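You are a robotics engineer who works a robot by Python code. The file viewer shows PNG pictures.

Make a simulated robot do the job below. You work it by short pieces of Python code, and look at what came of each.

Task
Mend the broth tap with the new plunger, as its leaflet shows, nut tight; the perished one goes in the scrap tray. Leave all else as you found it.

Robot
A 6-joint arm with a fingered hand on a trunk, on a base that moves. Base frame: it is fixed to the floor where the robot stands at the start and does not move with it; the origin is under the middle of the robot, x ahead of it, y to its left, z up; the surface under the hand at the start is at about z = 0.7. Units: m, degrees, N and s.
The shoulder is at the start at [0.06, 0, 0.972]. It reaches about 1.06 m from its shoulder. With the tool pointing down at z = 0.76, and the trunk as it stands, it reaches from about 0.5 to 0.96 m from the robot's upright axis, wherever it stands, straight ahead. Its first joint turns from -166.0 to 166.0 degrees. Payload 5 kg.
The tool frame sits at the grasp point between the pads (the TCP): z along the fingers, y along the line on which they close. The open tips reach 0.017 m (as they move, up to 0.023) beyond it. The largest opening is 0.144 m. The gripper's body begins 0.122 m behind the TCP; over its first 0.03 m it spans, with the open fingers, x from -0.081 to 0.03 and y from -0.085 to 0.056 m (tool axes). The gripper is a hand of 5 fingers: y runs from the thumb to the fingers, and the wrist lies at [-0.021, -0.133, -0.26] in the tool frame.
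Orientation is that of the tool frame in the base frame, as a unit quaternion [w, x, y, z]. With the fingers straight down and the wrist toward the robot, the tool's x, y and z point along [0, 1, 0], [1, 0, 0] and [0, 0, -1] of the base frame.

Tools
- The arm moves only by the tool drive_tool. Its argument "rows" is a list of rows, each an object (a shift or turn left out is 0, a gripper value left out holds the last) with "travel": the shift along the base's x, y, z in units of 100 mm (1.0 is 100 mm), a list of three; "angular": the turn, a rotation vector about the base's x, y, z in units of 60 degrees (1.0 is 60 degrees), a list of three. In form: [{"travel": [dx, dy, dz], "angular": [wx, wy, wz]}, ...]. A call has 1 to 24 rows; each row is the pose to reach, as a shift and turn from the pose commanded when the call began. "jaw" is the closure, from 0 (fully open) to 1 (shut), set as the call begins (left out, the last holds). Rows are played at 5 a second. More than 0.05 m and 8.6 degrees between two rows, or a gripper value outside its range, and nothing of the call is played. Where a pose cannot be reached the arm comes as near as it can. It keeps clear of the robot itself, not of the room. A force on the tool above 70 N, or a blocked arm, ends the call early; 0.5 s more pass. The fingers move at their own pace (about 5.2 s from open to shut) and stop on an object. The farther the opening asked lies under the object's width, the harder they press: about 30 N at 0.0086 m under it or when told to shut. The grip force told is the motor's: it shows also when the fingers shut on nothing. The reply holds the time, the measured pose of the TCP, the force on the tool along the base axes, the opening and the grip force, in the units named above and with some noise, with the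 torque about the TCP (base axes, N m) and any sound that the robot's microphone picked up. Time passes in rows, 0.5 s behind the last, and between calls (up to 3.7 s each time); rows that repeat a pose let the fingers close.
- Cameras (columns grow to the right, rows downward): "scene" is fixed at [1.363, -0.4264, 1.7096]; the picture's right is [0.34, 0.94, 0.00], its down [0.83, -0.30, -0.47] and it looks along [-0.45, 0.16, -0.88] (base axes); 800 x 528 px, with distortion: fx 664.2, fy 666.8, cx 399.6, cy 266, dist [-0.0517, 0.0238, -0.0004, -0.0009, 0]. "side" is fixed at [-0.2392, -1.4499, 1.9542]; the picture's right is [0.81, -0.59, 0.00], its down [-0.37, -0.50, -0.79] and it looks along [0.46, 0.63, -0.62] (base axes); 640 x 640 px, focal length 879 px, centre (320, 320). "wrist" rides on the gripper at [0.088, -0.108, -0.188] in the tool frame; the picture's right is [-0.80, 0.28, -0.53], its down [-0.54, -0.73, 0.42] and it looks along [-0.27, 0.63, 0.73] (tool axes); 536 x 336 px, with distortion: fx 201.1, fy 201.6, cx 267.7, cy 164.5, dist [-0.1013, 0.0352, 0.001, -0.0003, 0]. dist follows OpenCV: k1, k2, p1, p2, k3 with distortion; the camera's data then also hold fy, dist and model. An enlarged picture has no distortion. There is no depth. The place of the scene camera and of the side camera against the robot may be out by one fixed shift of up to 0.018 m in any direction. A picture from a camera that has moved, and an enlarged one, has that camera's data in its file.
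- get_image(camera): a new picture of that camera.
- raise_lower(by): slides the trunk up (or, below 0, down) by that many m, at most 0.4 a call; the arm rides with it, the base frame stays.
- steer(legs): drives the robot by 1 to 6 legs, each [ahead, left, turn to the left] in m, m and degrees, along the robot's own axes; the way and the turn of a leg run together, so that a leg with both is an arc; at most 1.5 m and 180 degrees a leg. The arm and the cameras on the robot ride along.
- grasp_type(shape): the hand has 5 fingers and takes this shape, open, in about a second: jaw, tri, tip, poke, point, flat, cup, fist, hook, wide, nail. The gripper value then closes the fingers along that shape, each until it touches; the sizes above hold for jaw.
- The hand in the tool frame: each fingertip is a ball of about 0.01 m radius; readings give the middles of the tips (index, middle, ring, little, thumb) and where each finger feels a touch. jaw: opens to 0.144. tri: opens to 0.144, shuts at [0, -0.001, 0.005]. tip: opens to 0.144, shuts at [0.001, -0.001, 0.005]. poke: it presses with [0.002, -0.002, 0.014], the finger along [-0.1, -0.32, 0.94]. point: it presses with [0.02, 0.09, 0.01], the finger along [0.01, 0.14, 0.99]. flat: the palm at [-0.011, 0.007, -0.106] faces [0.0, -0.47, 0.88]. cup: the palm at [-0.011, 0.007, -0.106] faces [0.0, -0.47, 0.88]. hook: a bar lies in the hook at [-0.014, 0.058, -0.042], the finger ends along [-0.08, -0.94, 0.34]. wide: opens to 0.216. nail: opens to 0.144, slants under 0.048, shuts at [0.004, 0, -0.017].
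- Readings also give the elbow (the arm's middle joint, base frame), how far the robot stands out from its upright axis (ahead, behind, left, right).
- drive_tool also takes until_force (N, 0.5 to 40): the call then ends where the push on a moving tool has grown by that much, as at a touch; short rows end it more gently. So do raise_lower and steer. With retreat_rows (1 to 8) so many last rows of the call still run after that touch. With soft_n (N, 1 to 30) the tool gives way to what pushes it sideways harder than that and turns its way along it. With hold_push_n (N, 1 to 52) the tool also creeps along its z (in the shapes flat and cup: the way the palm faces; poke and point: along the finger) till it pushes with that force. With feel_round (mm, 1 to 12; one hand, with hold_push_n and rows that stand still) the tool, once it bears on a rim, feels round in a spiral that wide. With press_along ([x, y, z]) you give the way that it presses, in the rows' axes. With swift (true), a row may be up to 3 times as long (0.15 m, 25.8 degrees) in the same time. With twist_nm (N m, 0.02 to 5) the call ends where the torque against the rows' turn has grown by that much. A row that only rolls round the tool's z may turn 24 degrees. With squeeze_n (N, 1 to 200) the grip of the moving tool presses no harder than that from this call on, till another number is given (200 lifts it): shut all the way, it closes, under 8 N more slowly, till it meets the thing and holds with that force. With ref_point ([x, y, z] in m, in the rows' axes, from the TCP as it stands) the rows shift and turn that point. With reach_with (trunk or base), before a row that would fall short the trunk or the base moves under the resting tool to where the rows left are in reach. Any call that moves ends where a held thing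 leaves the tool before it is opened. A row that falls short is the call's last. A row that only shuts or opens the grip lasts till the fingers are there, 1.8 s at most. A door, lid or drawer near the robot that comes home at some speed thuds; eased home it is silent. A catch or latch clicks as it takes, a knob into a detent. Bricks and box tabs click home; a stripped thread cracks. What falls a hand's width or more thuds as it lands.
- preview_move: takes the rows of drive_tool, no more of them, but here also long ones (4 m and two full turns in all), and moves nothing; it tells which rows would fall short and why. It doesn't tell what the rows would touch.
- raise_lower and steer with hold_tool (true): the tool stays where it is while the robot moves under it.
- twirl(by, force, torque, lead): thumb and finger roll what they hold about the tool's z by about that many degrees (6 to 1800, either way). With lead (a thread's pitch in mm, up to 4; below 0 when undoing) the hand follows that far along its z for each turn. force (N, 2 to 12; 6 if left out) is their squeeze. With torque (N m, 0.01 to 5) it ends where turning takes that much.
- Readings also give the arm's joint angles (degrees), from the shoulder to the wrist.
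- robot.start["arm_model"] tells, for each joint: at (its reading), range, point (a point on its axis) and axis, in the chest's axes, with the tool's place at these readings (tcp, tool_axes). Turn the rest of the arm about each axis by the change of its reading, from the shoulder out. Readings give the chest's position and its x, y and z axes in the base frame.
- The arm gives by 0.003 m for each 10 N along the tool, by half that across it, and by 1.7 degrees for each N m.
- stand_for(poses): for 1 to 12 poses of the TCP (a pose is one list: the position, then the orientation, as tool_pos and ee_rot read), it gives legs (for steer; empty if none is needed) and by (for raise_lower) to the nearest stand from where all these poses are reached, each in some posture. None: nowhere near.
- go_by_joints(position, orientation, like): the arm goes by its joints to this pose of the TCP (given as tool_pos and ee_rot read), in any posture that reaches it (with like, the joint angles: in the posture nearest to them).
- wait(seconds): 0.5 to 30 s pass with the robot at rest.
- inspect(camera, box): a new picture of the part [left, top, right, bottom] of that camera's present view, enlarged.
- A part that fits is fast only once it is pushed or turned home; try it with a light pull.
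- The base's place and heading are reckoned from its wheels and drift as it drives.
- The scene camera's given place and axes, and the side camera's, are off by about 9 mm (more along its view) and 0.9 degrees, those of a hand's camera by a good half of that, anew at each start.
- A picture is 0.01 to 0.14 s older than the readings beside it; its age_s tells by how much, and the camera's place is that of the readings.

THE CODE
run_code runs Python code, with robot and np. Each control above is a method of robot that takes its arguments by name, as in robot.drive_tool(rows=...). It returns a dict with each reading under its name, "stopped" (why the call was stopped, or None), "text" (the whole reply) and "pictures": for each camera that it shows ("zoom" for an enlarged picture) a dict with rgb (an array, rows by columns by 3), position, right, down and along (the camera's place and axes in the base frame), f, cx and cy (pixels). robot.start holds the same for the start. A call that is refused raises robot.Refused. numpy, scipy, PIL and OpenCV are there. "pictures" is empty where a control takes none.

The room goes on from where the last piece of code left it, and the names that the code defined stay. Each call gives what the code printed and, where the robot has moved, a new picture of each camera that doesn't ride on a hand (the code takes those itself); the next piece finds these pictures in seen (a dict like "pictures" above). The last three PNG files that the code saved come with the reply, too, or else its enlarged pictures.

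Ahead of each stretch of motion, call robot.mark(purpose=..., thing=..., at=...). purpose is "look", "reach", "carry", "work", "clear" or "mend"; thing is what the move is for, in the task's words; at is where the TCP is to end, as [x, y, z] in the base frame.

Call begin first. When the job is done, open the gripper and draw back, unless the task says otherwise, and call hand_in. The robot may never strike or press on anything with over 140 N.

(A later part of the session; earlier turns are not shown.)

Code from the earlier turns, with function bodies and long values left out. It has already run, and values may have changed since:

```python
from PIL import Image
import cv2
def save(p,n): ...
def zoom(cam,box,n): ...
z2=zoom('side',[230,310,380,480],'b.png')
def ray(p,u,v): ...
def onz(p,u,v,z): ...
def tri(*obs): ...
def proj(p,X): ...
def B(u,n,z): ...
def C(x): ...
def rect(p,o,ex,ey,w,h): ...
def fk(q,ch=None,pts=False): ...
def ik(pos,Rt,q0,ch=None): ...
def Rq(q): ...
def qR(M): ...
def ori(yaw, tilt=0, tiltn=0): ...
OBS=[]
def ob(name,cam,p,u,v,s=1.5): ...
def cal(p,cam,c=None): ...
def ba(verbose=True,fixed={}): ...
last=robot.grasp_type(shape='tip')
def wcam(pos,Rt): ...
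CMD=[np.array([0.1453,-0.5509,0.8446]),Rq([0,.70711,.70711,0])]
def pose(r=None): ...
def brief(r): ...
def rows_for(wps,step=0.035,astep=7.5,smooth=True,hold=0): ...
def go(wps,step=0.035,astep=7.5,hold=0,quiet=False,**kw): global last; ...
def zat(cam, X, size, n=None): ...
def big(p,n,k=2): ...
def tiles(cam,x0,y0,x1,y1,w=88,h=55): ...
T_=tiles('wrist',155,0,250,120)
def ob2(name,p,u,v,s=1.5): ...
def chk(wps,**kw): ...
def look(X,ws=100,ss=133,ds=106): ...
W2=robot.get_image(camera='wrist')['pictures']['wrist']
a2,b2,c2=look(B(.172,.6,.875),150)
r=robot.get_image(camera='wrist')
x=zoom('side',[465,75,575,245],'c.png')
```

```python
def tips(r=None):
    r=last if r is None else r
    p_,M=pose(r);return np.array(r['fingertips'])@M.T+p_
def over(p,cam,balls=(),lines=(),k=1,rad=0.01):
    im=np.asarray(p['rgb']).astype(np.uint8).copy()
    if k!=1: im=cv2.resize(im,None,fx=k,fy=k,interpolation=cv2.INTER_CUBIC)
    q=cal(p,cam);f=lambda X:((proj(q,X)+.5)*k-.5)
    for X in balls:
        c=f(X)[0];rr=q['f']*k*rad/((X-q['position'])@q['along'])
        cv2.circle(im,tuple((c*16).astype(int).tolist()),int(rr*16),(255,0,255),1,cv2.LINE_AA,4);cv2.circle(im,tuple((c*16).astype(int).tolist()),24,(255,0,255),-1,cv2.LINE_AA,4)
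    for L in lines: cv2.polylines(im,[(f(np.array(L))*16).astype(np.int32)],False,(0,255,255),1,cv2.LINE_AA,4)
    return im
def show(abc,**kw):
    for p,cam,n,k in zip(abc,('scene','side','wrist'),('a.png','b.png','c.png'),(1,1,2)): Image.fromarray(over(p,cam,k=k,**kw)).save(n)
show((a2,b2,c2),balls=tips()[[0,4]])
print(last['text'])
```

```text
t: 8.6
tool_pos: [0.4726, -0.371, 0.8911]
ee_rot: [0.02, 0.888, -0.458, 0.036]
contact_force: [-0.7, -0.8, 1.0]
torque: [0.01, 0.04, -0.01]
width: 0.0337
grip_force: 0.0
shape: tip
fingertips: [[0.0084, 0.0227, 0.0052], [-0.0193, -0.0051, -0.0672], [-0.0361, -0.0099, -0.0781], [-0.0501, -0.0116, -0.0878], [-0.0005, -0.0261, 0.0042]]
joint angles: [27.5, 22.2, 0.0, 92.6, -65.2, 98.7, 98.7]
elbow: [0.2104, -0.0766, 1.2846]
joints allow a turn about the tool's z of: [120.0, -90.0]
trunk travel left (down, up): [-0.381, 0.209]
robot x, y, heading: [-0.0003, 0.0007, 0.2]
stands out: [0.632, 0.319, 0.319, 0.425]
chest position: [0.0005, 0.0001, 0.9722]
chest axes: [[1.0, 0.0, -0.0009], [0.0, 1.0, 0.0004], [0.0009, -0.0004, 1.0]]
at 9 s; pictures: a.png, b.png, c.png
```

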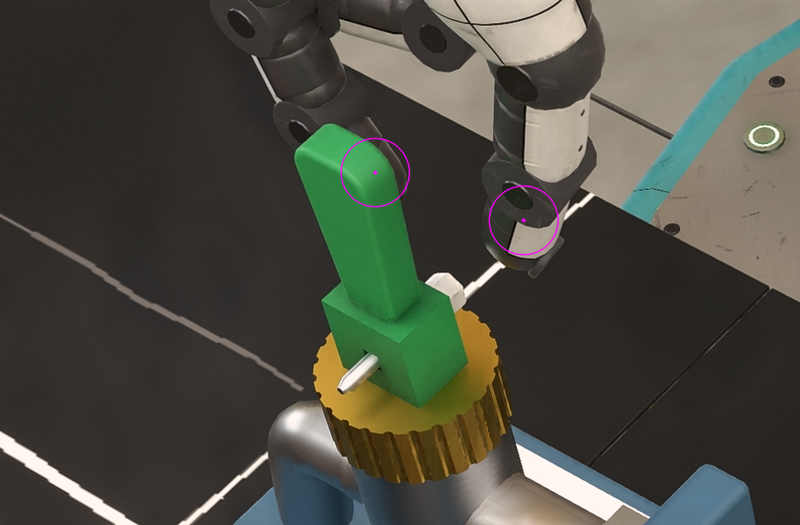

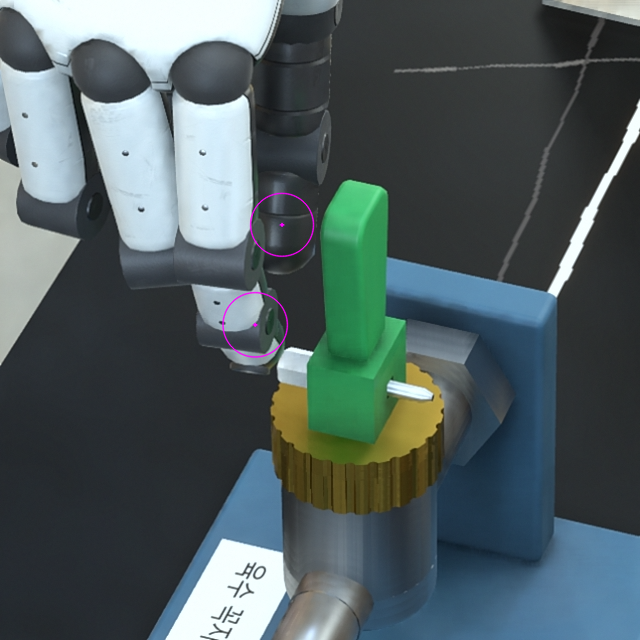

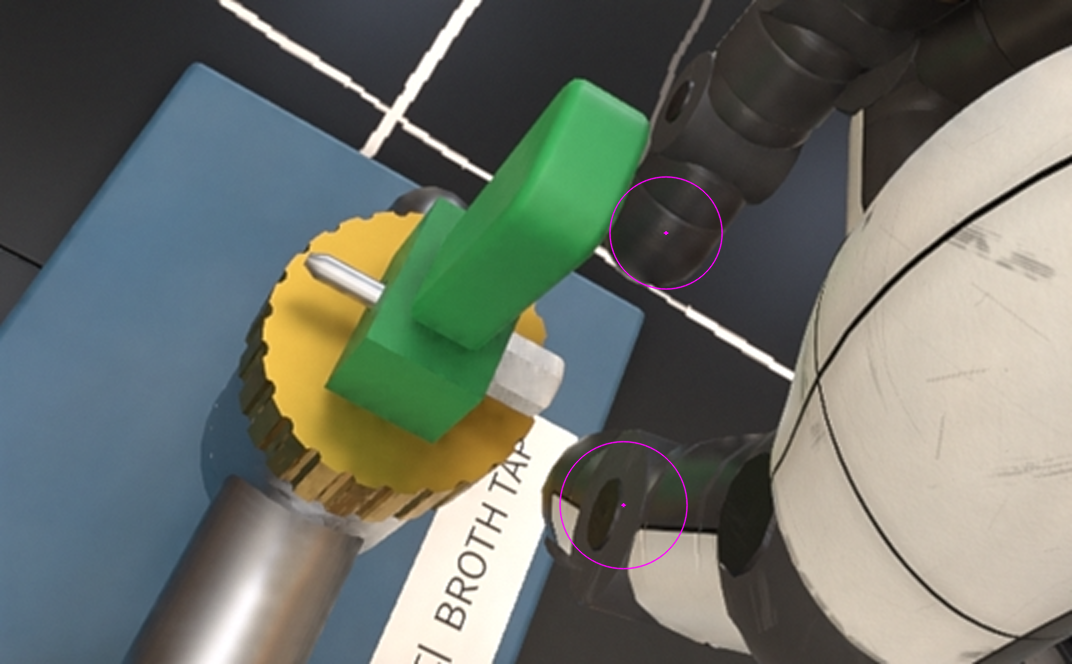

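```python
FIX={}
tp=tips()
FIX['th2']=(tp[4],0.001);FIX['ix2']=(tp[0],0.001)
ob('th2','scene',a2,521,233,3);ob('th2','side',b2,283,240,3);ob2('th2',c2,610,497,5)
ob('ix2','side',b2,253,337,3);ob2('ix2',c2,662,229,4);ob('ix2','scene',a2,374,183,5)
ba(fixed=FIX)
```

```text
scene [ 6.8  8.1 -5.7] [-0.1   0.15  1.11]
side [ 8.3 -0.   7.5] [ 0.4   0.14 -0.07]
wrist [ 3.4  2.8 -4.2] [-0.16 -0.13  0.31]
b++b [0.186  0.6209 0.8473] [('sc', 0.3), ('wr', 0.5)]
b++t [0.186  0.621  0.8736] [('sc', 0.3), ('si', 0.4), ('wr', 0.3)]
b+-b [0.1853 0.5987 0.8472] [('sc', 0.4), ('wr', 0.5), ('wr', 0.5)]
b+-t [0.1856 0.5991 0.8738] [('sc', 0.1), ('wr', 0.6), ('wr', 0.7), ('wr', 0.6)]
b-+b [0.1559 0.6209 0.8472] [('si', 0.1), ('wr', 0.2)]
b-+t [0.1562 0.6211 0.8739] [('sc', 0.5), ('si', 0.1), ('wr', 1.3), ('wr', 0.3)]
b--b [0.1555 0.5993 0.847 ] [('si', 0.1), ('wr', 0.1)]
b--t [0.1567 0.5988 0.8724] [('si', 0.8), ('wr', 1.7)]
ix2 [0.1488 0.5844 0.8867] [('si', 0.4), ('wr', 1.0), ('sc', 0.4)]
lb1 [0.5786 0.5387 0.7043] [('wr', 0.0), ('si', 0.0)]
lf1 [0.5724 0.7279 0.7033] [('si', 0.6), ('sc', 0.6), ('wr', 0.2), ('wr', 0.3)]
lf2 [0.991 0.745 0.704] [('si', 0.2), ('sc', 0.1)]
lt1 [0.574  0.6879 0.9645] [('wr', 0.2), ('sc', 0.6), ('si', 0.8)]
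lt2 [0.9926 0.7037 0.9653] [('wr', 0.4), ('sc', 0.3), ('si', 0.3)]
np [0.2536 0.8049 0.7871] [('sc', 0.3), ('si', 0.4), ('wr', 0.1)]
pinend [0.1704 0.5853 0.8578] [('wr', 0.5), ('si', 0.6), ('wr', 0.5)]
pintip [0.1708 0.6353 0.8582] [('sc', 0.4), ('si', 0.2), ('wr', 0.6)]
pl++ [0.2794 0.6884 0.7149] [('sc', 0.5), ('si', 0.3), ('wr', 0.7)]
pl+- [0.2798 0.5317 0.7141] [('sc', 0.6), ('si', 0.7), ('wr', 0.7)]
pl-+ [0.0622 0.6884 0.7137] [('sc', 0.6), ('si', 0.3), ('wr', 0.8)]
pl-- [0.0617 0.5312 0.7137] [('wr', 0.4), ('si', 0.3)]
th2 [0.1975 0.576  0.8863] [('sc', 0.4), ('si', 0.6), ('wr', 0.6)]
at 9 s; pictures: none, as the robot has not moved
```

```python
PM=np.array([0.004,-0.0015,0.0047])   # pinch middle in the tool frame
def tcp(X,M,pm=None): return np.array(X)-M@(PM if pm is None else pm)
Mp=ori(-194,5)
go([(tcp(B(.1706,.586,.872),Mp),Mp),(tcp(B(.1706,.5872,.8592),Mp),Mp)],step=0.008,jaw=0.85,squeeze_n=12)
abc=look(B(.171,.595,.865),110);show(abc,balls=tips()[[0,4]]);print(last['fingertips'])
```

```text
t 9.9 unz [0.1718 0.5824 0.8648] cmd [0.1701 0.5826 0.8635] F [-0.9  0.2 -0.1] T [ 0.01 -0.   -0.01] w 0.0309 g 0.1 stop None
  idx [0.0084 0.026  0.0061] thb [ 0.0001 -0.02    0.0041] -> [0.1445 0.5847 0.859 ] [0.1911 0.5877 0.8611] q [29.2, 29.0, 0.0, 85.9, -63.2, 105.9, 105.1] rot err [ 0.3 -0.2 -0.1]
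   ["joints allow a turn about the tool's z of: [100.0, -100.0]"]
[[0.0084, 0.026, 0.0061], [-0.0204, -0.0066, -0.0682], [-0.0354, -0.0095, -0.0792], [-0.0521, -0.0111, -0.0889], [0.0001, -0.02, 0.0041]]
at 11 s; pictures: scene, side, a.png, b.png, c.png
```

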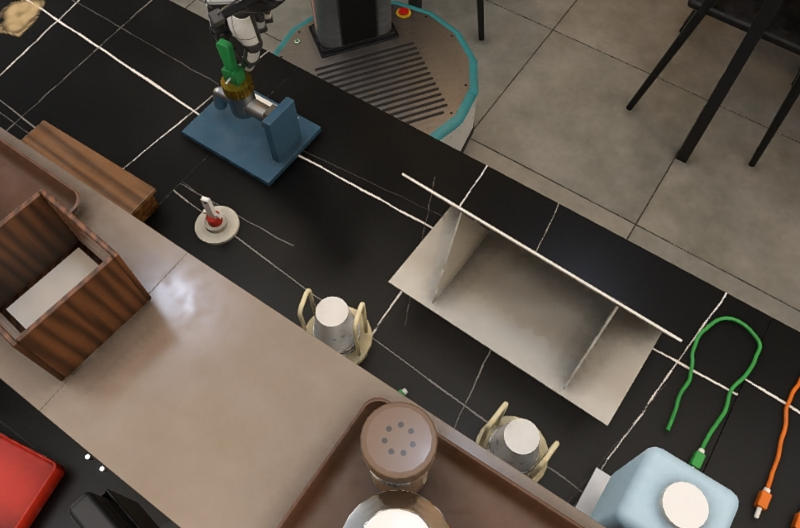

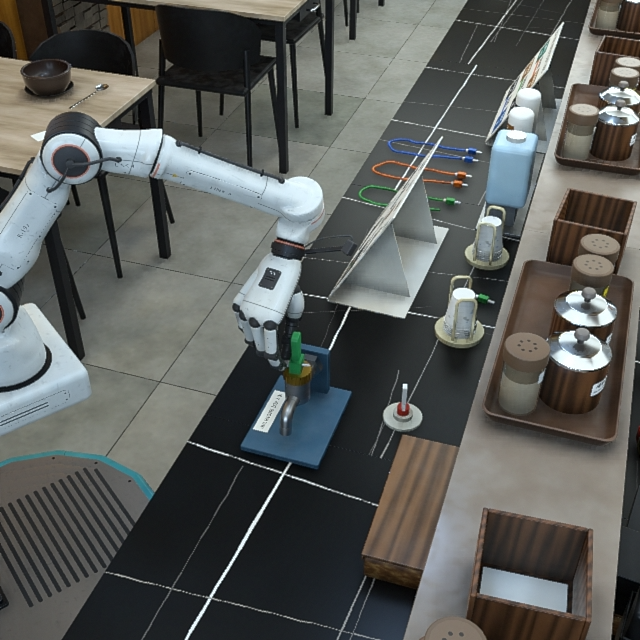

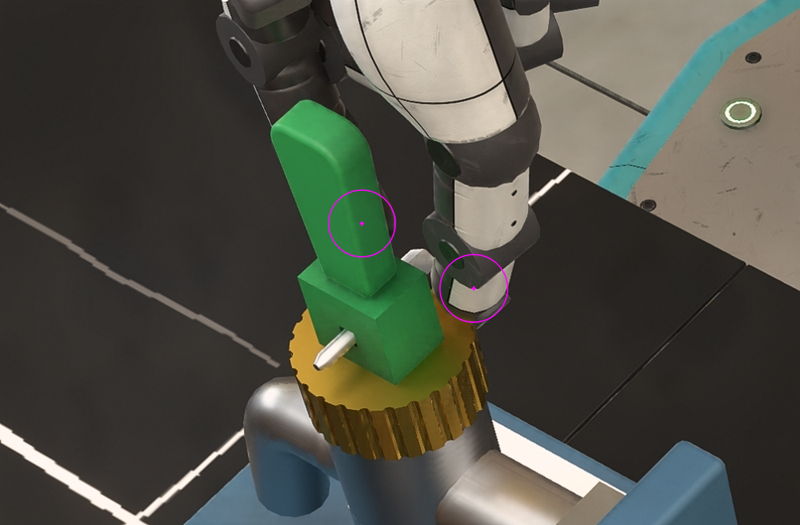

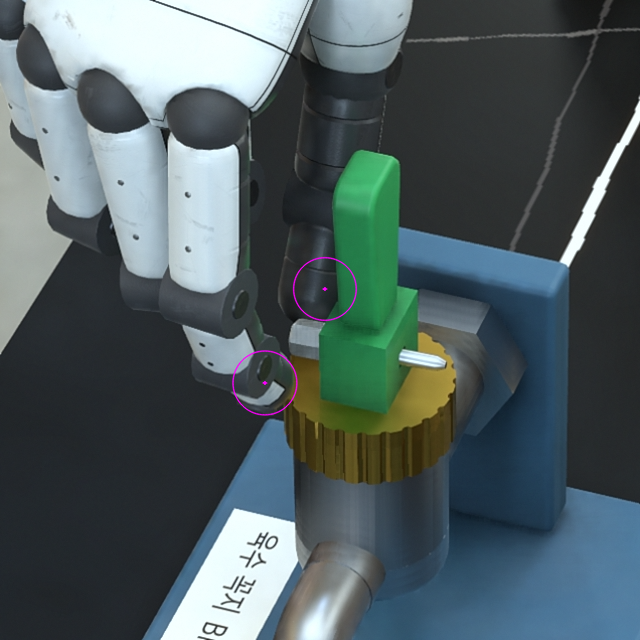

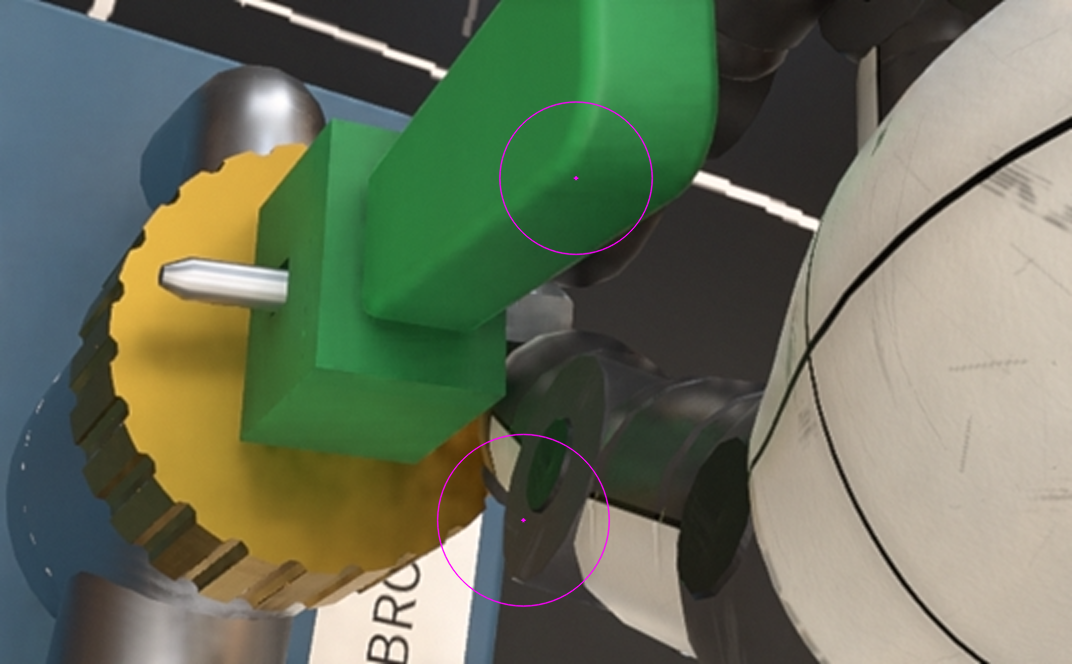

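```python
print(robot.preview_move(rows=[{'travel':[0,0,0]}]))
last=robot.wait(seconds=0.5);brief(last);print(last['fingertips'])
abc=look(B(.171,.595,.865),110);show(abc,balls=tips()[[0,4]])
```

```text
{'stopped': None, 'text': 'every row is in reach\nfingertips at the last pose, as now bent (base frame): [[0.462, -0.392, 0.861], [0.47, -0.35, 0.934], [0.467, -0.333, 0.944], [0.46, -0.318, 0.951], [0.483, -0.374, 0.863]]', 'every row is in reach': '', 'fingertips at the last pose, as now bent (base frame)': [[0.462, -0.392, 0.861], [0.47, -0.35, 0.934], [0.467, -0.333, 0.944], [0.46, -0.318, 0.951], [0.483, -0.374, 0.863]], 'pictures': {}}
t 11.2 unz [0.1722 0.5823 0.8653] cmd [0.1701 0.5826 0.8635] F [ 1.7 -0.3  1.3] T [-0.01  0.02  0.05] w 0.0257 g 5.6 stop None
  idx [0.0046 0.0182 0.0033] thb [ 0.001  -0.0095  0.0018] -> [0.1534 0.5827 0.8621] [0.1812 0.5858 0.8638] q [29.2, 29.0, 0.0, 85.9, -63.1, 105.9, 105.1] rot err [ 0.2 -0.2 -0.1]
   ['mean force: [0.7, 0.28, 0.77]', 'touch: [[0.0077, 0.0097, 0.0055], -, -, -, [0.0032, 0.0002, 0.0062]]']
[[0.0046, 0.0182, 0.0033], [-0.0165, -0.0064, -0.0806], [-0.0358, -0.0094, -0.0899], [-0.0526, -0.0073, -0.0976], [0.001, -0.0095, 0.0018]]
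at 11 s; pictures: scene, side, a.png, b.png, c.png
```

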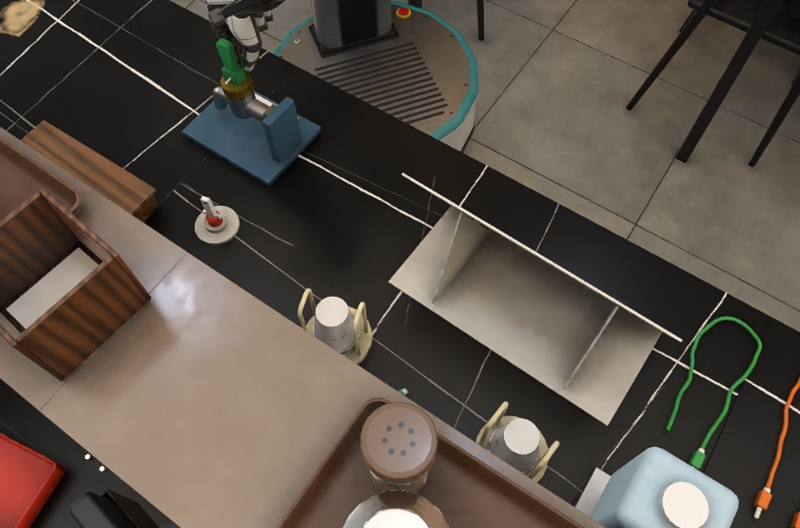

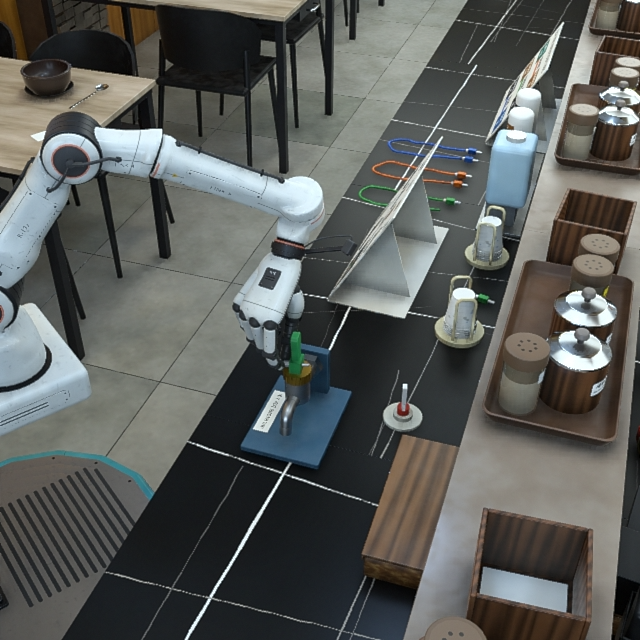

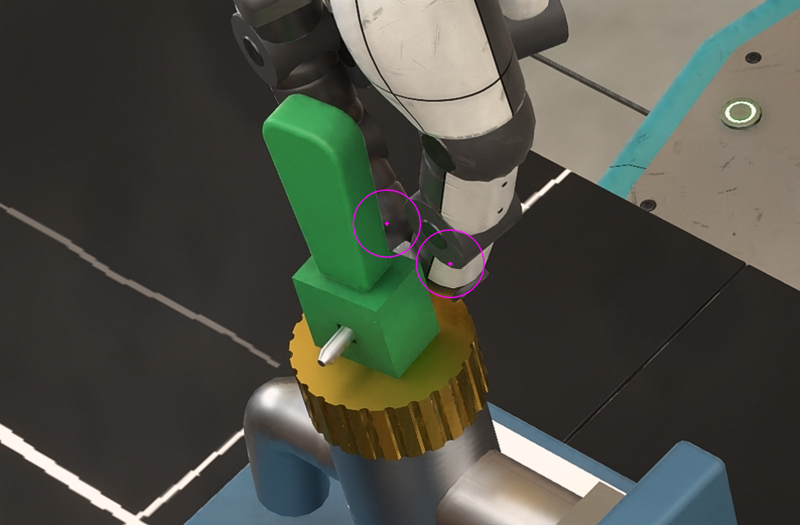

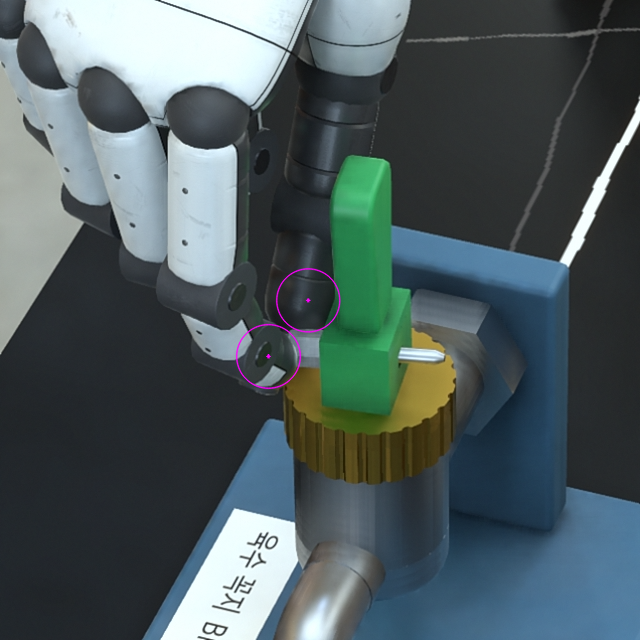

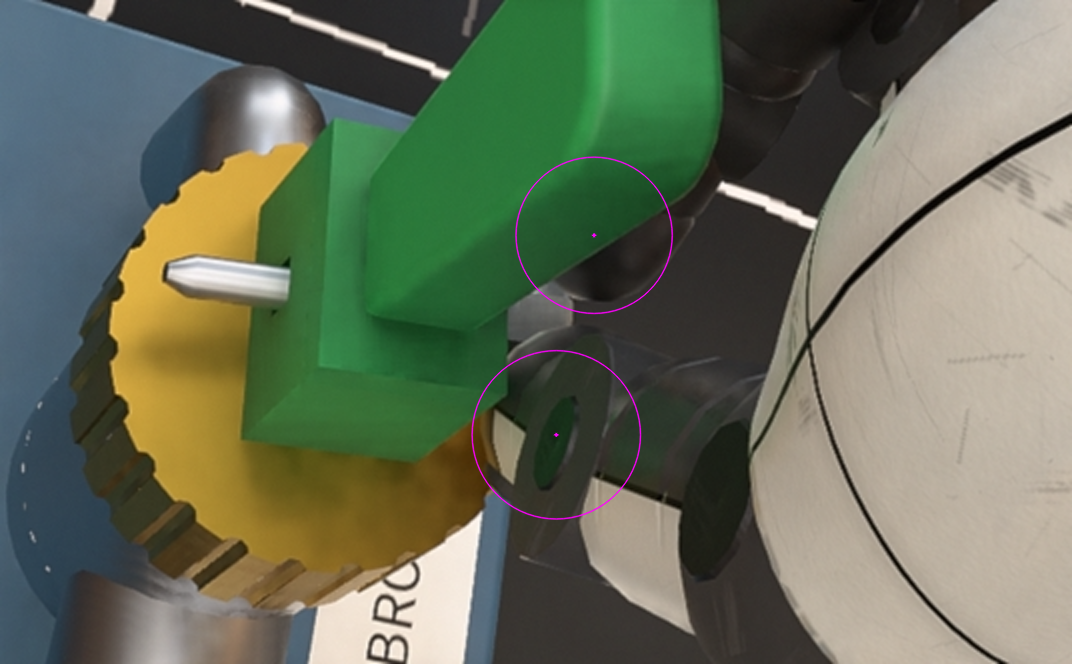

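```python
robot.mark(purpose='mend',thing='grip on the pin',at=B(0.173,0.586,0.861).tolist())
PM=np.array([0.003,0.002,0.003]);Mp=ori(-189,5)
ERR=B(0.0018,-0.0003,0.0015)
go([(tcp(B(.1706,.5885,.8592),Mp)-ERR,Mp)],step=0.002,jaw=0.75,hold=2)
abc=look(B(.171,.595,.865),110);show(abc,balls=tips()[[0,4]]);print(last['fingertips'])
```

```text
t 12.6 unz [0.1707 0.5841 0.8618] cmd [0.1712 0.5859 0.8605] F [ 0.5 -0.4 -1.5] T [ 0.01 -0.01 -0.04] w 0.036 g 0.0 stop None
  idx [0.0012 0.0284 0.0059] thb [ 0.0008 -0.0291  0.0042] -> [0.1425 0.5814 0.8557] [0.1993 0.5897 0.8581] q [28.8, 28.0, 0.0, 88.0, -63.3, 101.9, 103.8] rot err [ 0.3 -0.   0.1]
   ['mean force: [0.2, 0.23, -0.26]', "joints allow a turn about the tool's z of: [110.0, -100.0]"]
[[0.0012, 0.0284, 0.0059], [-0.0126, -0.0056, -0.0673], [-0.0349, -0.0108, -0.079], [-0.051, -0.012, -0.0868], [0.0008, -0.0291, 0.0042]]
at 13 s; pictures: scene, side, a.png, b.png, c.png
```

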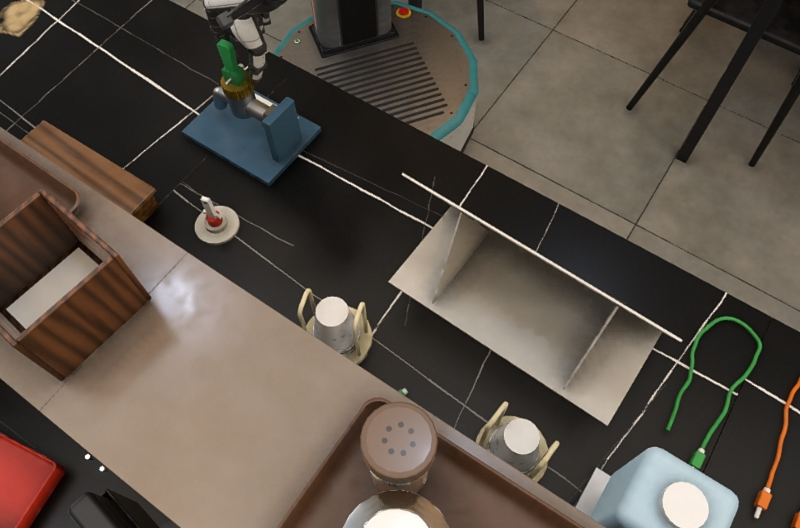

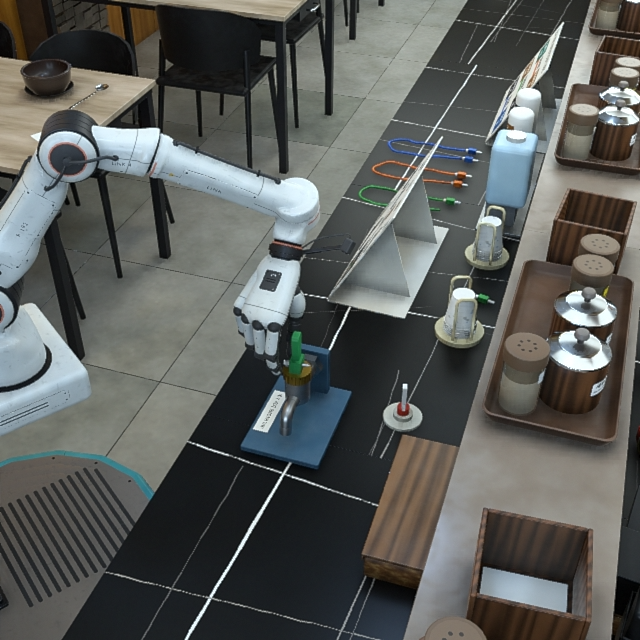

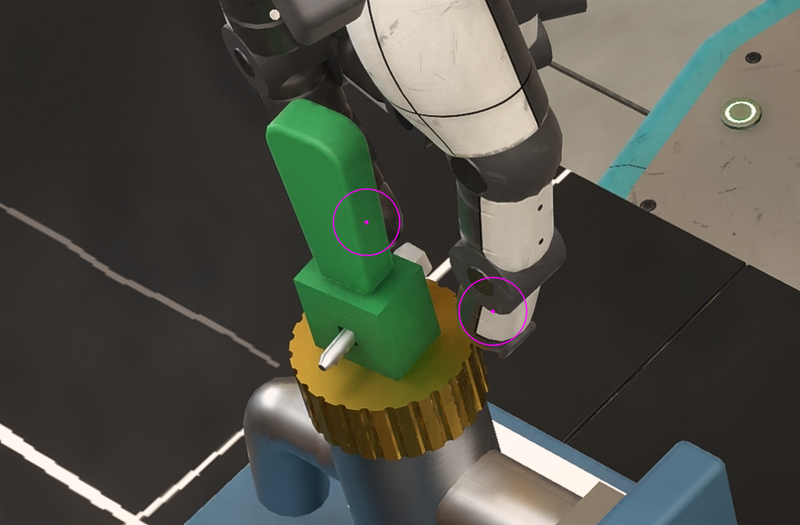

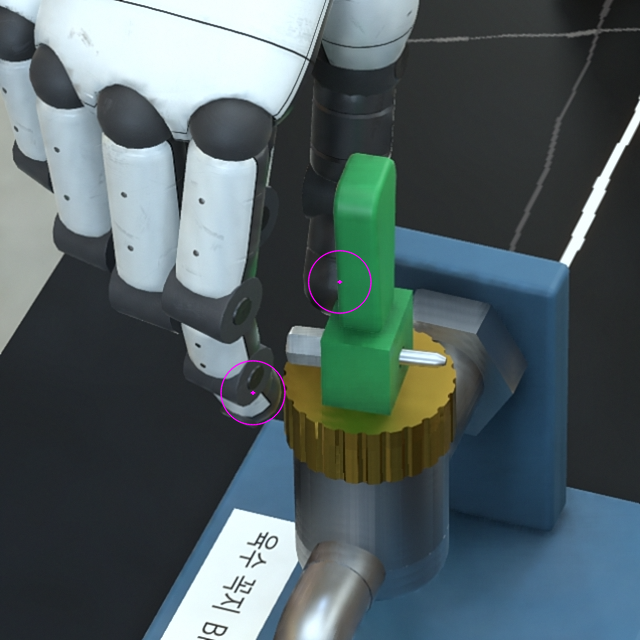

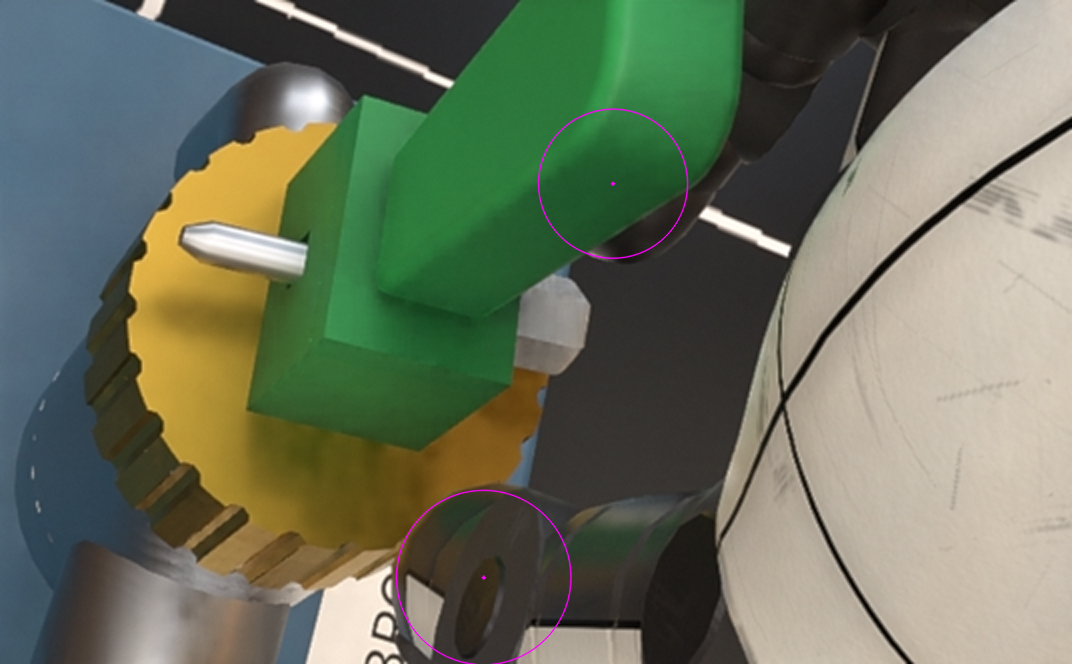

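```python
robot.mark(purpose='reach',thing='pin of the broth tap',at=(CMD[0]+B(-0.001,0.0018,0)).tolist())
go([(CMD[0]+B(-0.001,0.0018,0),None)],jaw=1,squeeze_n=12,hold=9)
abc=look(B(.171,.595,.865),110);show(abc,balls=tips()[[0,4]]);print(last['fingertips'])
```

```text
t 15.1 unz [0.1705 0.5843 0.8615] cmd [0.1702 0.5877 0.8605] F [ 0.7 -4.1  0.2] T [ 0.08  0.03 -0.02] w 0.0122 g 11.8 stop None
  idx [0.0017 0.014  0.0042] thb [-0.0014 -0.0169  0.0043] -> [0.1564 0.5841 0.8573] [0.1874 0.5859 0.8573] q [28.9, 28.2, 0.0, 87.6, -63.3, 102.2, 103.5] rot err [ 0.5  0.  -0.1]
   ['mean force: [-0.79, 2.54, 0.41]', 'touch: [[0.005, 0.0143, 0.0149], -, -, -, [0.0032, -0.0184, 0.0149]]', "joints allow a turn about the tool's z of: [110.0, -100.0]"]
[[0.0017, 0.014, 0.0042], [-0.012, -0.0035, -0.0819], [-0.036, -0.0086, -0.0918], [-0.0522, -0.008, -0.0985], [-0.0014, -0.0169, 0.0043]]
at 15 s; pictures: scene, side, a.png, b.png, c.png
```

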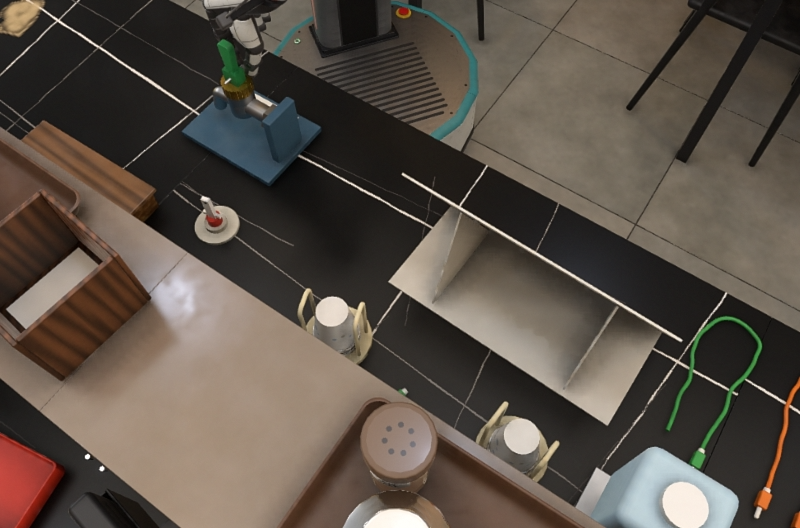

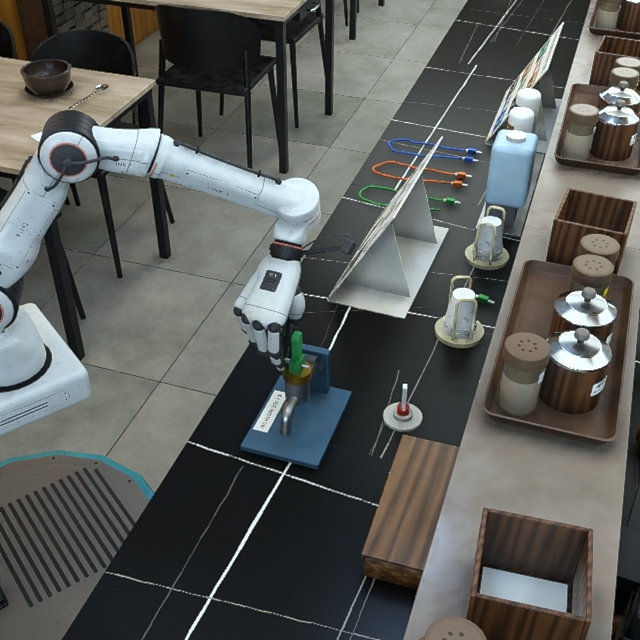

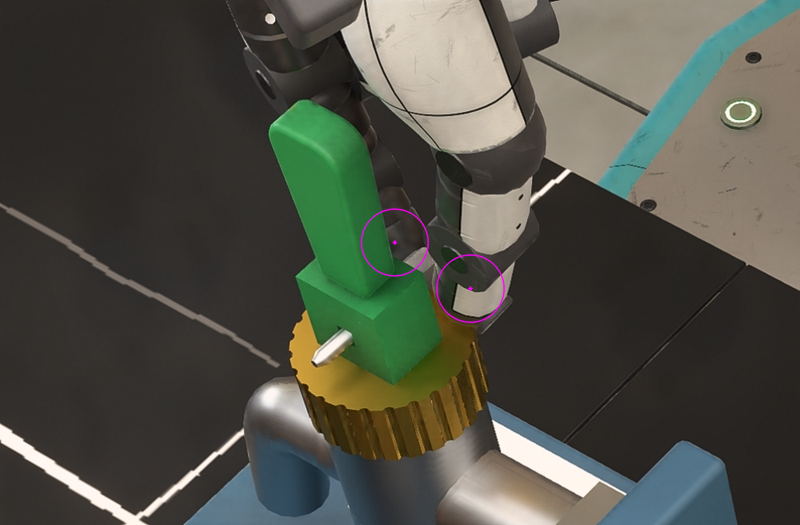

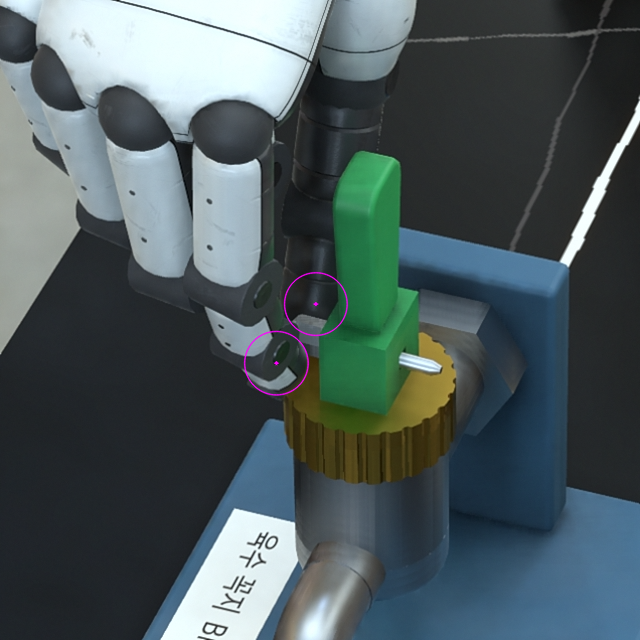

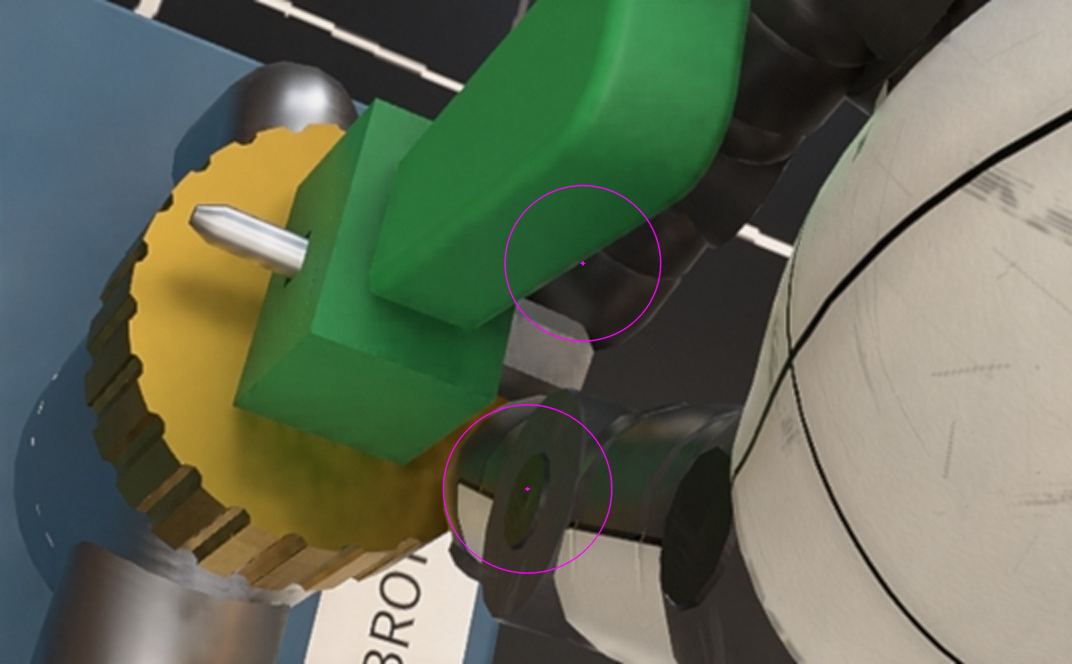

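```python
robot.mark(purpose='mend',thing='grip on the pin',at=(CMD[0]+B(0,0.0005,0.0022)).tolist())
go([(CMD[0]+B(0,0.0005,0.0022),None)],jaw=0.87,hold=3)
go([(CMD[0],None)],jaw=1,squeeze_n=12,hold=1)
abc=look(B(.171,.595,.865),110);show(abc,balls=tips()[[0,4]]);print(last['fingertips'])
```

```text
t 16.3 unz [0.169  0.5873 0.8632] cmd [0.1702 0.5882 0.8627] F [-0.2  0.8  0. ] T [-0.04 -0.01  0.01] w 0.018 g 0.0 stop None
  idx [0.0004 0.0186 0.0058] thb [ 0.0001 -0.021   0.0047] -> [0.1505 0.5853 0.8572] [0.1897 0.5911 0.8588] q [28.9, 28.0, 0.0, 87.8, -63.5, 102.0, 103.9] rot err [-0.  -0.1 -0. ]
   ['mean force: [-0.24, 0.76, 0.06]', "joints allow a turn about the tool's z of: [110.0, -100.0]"]
t 17.8 unz [0.1699 0.5858 0.8622] cmd [0.1702 0.5882 0.8627] F [-1.7 -2.1  0.2] T [ 0.04  0.01 -0.01] w 0.0087 g 11.2 stop None
  idx [0.0015 0.0124 0.0062] thb [ 0.0001 -0.0145  0.0033] -> [0.1574 0.5858 0.856 ] [0.1842 0.5884 0.8591] q [28.9, 28.1, 0.0, 87.7, -63.6, 102.2, 103.7] rot err [ 0.2 -0.2 -0.2]
   ['mean force: [-1.61, 0.86, 0.35]', 'touch: [[0.0027, 0.0091, 0.0092], -, -, -, [0.001, -0.0056, 0.005]]', "joints allow a turn about the tool's z of: [110.0, -100.0]"]
[[0.0015, 0.0124, 0.0062], [-0.0122, -0.0066, -0.0757], [-0.0351, -0.01, -0.0873], [-0.0515, -0.0094, -0.0961], [0.0001, -0.0145, 0.0033]]
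at 18 s; pictures: scene, side, a.png, b.png, c.png
```

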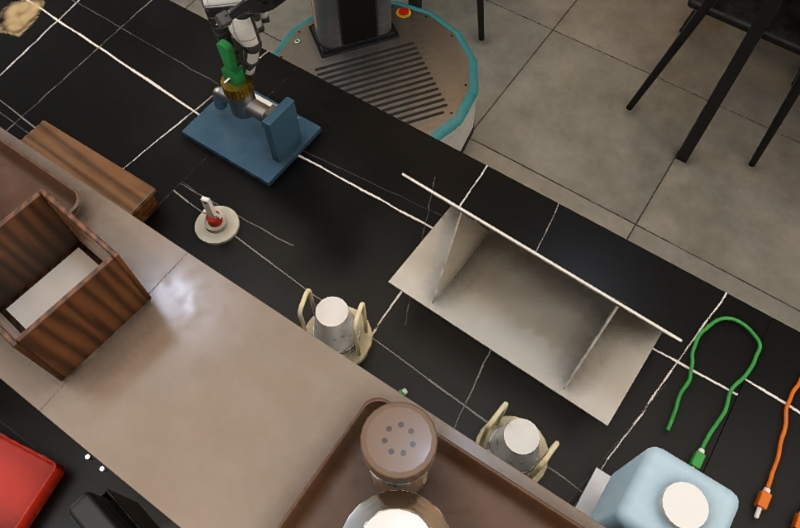

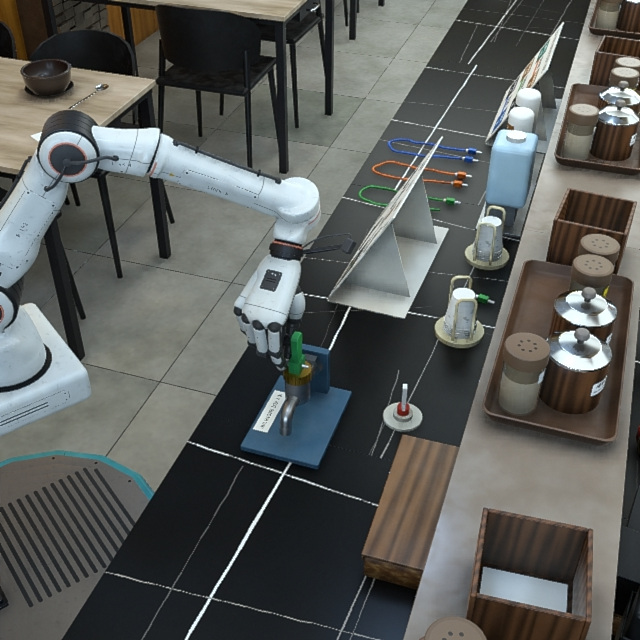

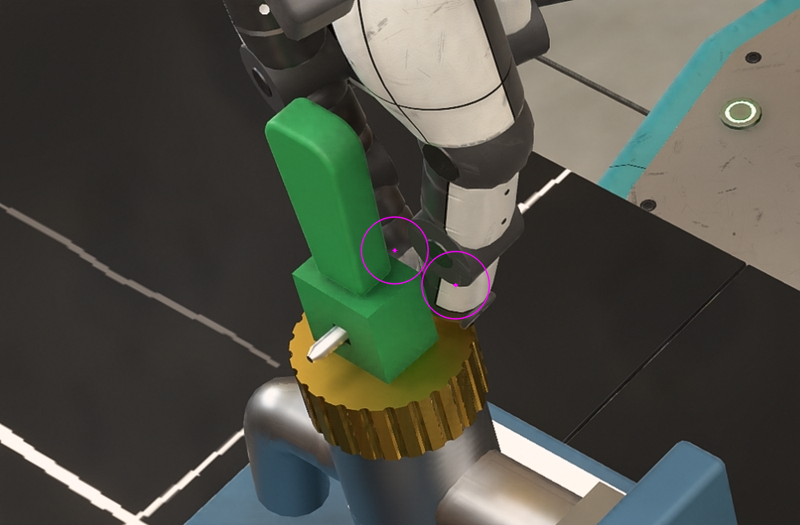

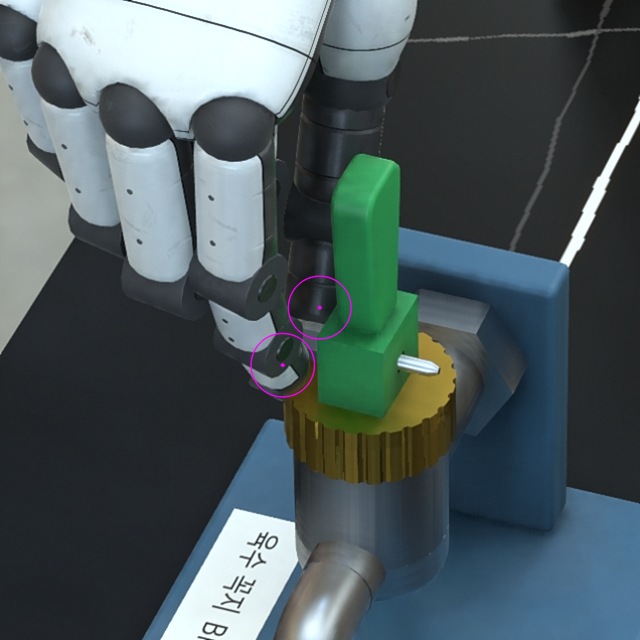

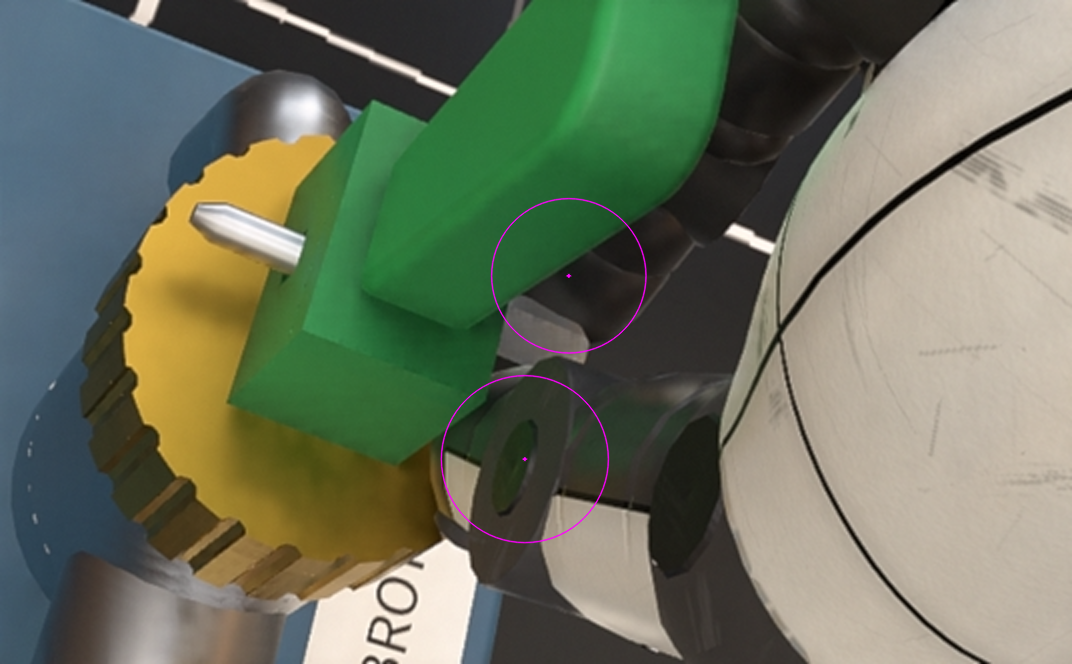

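```python
P=CMD[0]+B(0.001,-0.046,0.0008)
robot.mark(purpose='work',thing='pin of the broth tap',at=P.tolist())
go([(CMD[0]+B(0,-0.004,0.0008),None),(P,None)],step=0.004,until_force=18)
abc=look(B(.171,.58,.865),130);show(abc,balls=tips()[[0,4]]);print(last['fingertips'])
```

```text
t 20.6 unz [0.172  0.5406 0.8635] cmd [0.1712 0.5422 0.8635] F [0.3 0.5 0.4] T [-0.01  0.   -0.01] w 0.0088 g 5.6 stop None
  idx [0.0021 0.0136 0.0046] thb [ 0.0002 -0.0158  0.0037] -> [0.1583 0.541  0.859 ] [0.1876 0.5436 0.86  ] q [26.6, 21.8, 0.0, 96.8, -62.0, 100.0, 108.0] rot err [-0.2 -0.2 -0. ]
   ['touch: [[0.0011, 0.0047, 0.005], -, -, -, [0.001, -0.007, 0.005]]', "joints allow a turn about the tool's z of: [100.0, -100.0]"]
[[0.0021, 0.0136, 0.0046], [-0.0115, -0.0045, -0.0823], [-0.0362, -0.0058, -0.0921], [-0.0517, -0.0076, -0.1003], [0.0002, -0.0158, 0.0037]]
at 21 s; pictures: scene, side, a.png, b.png, c.png
```

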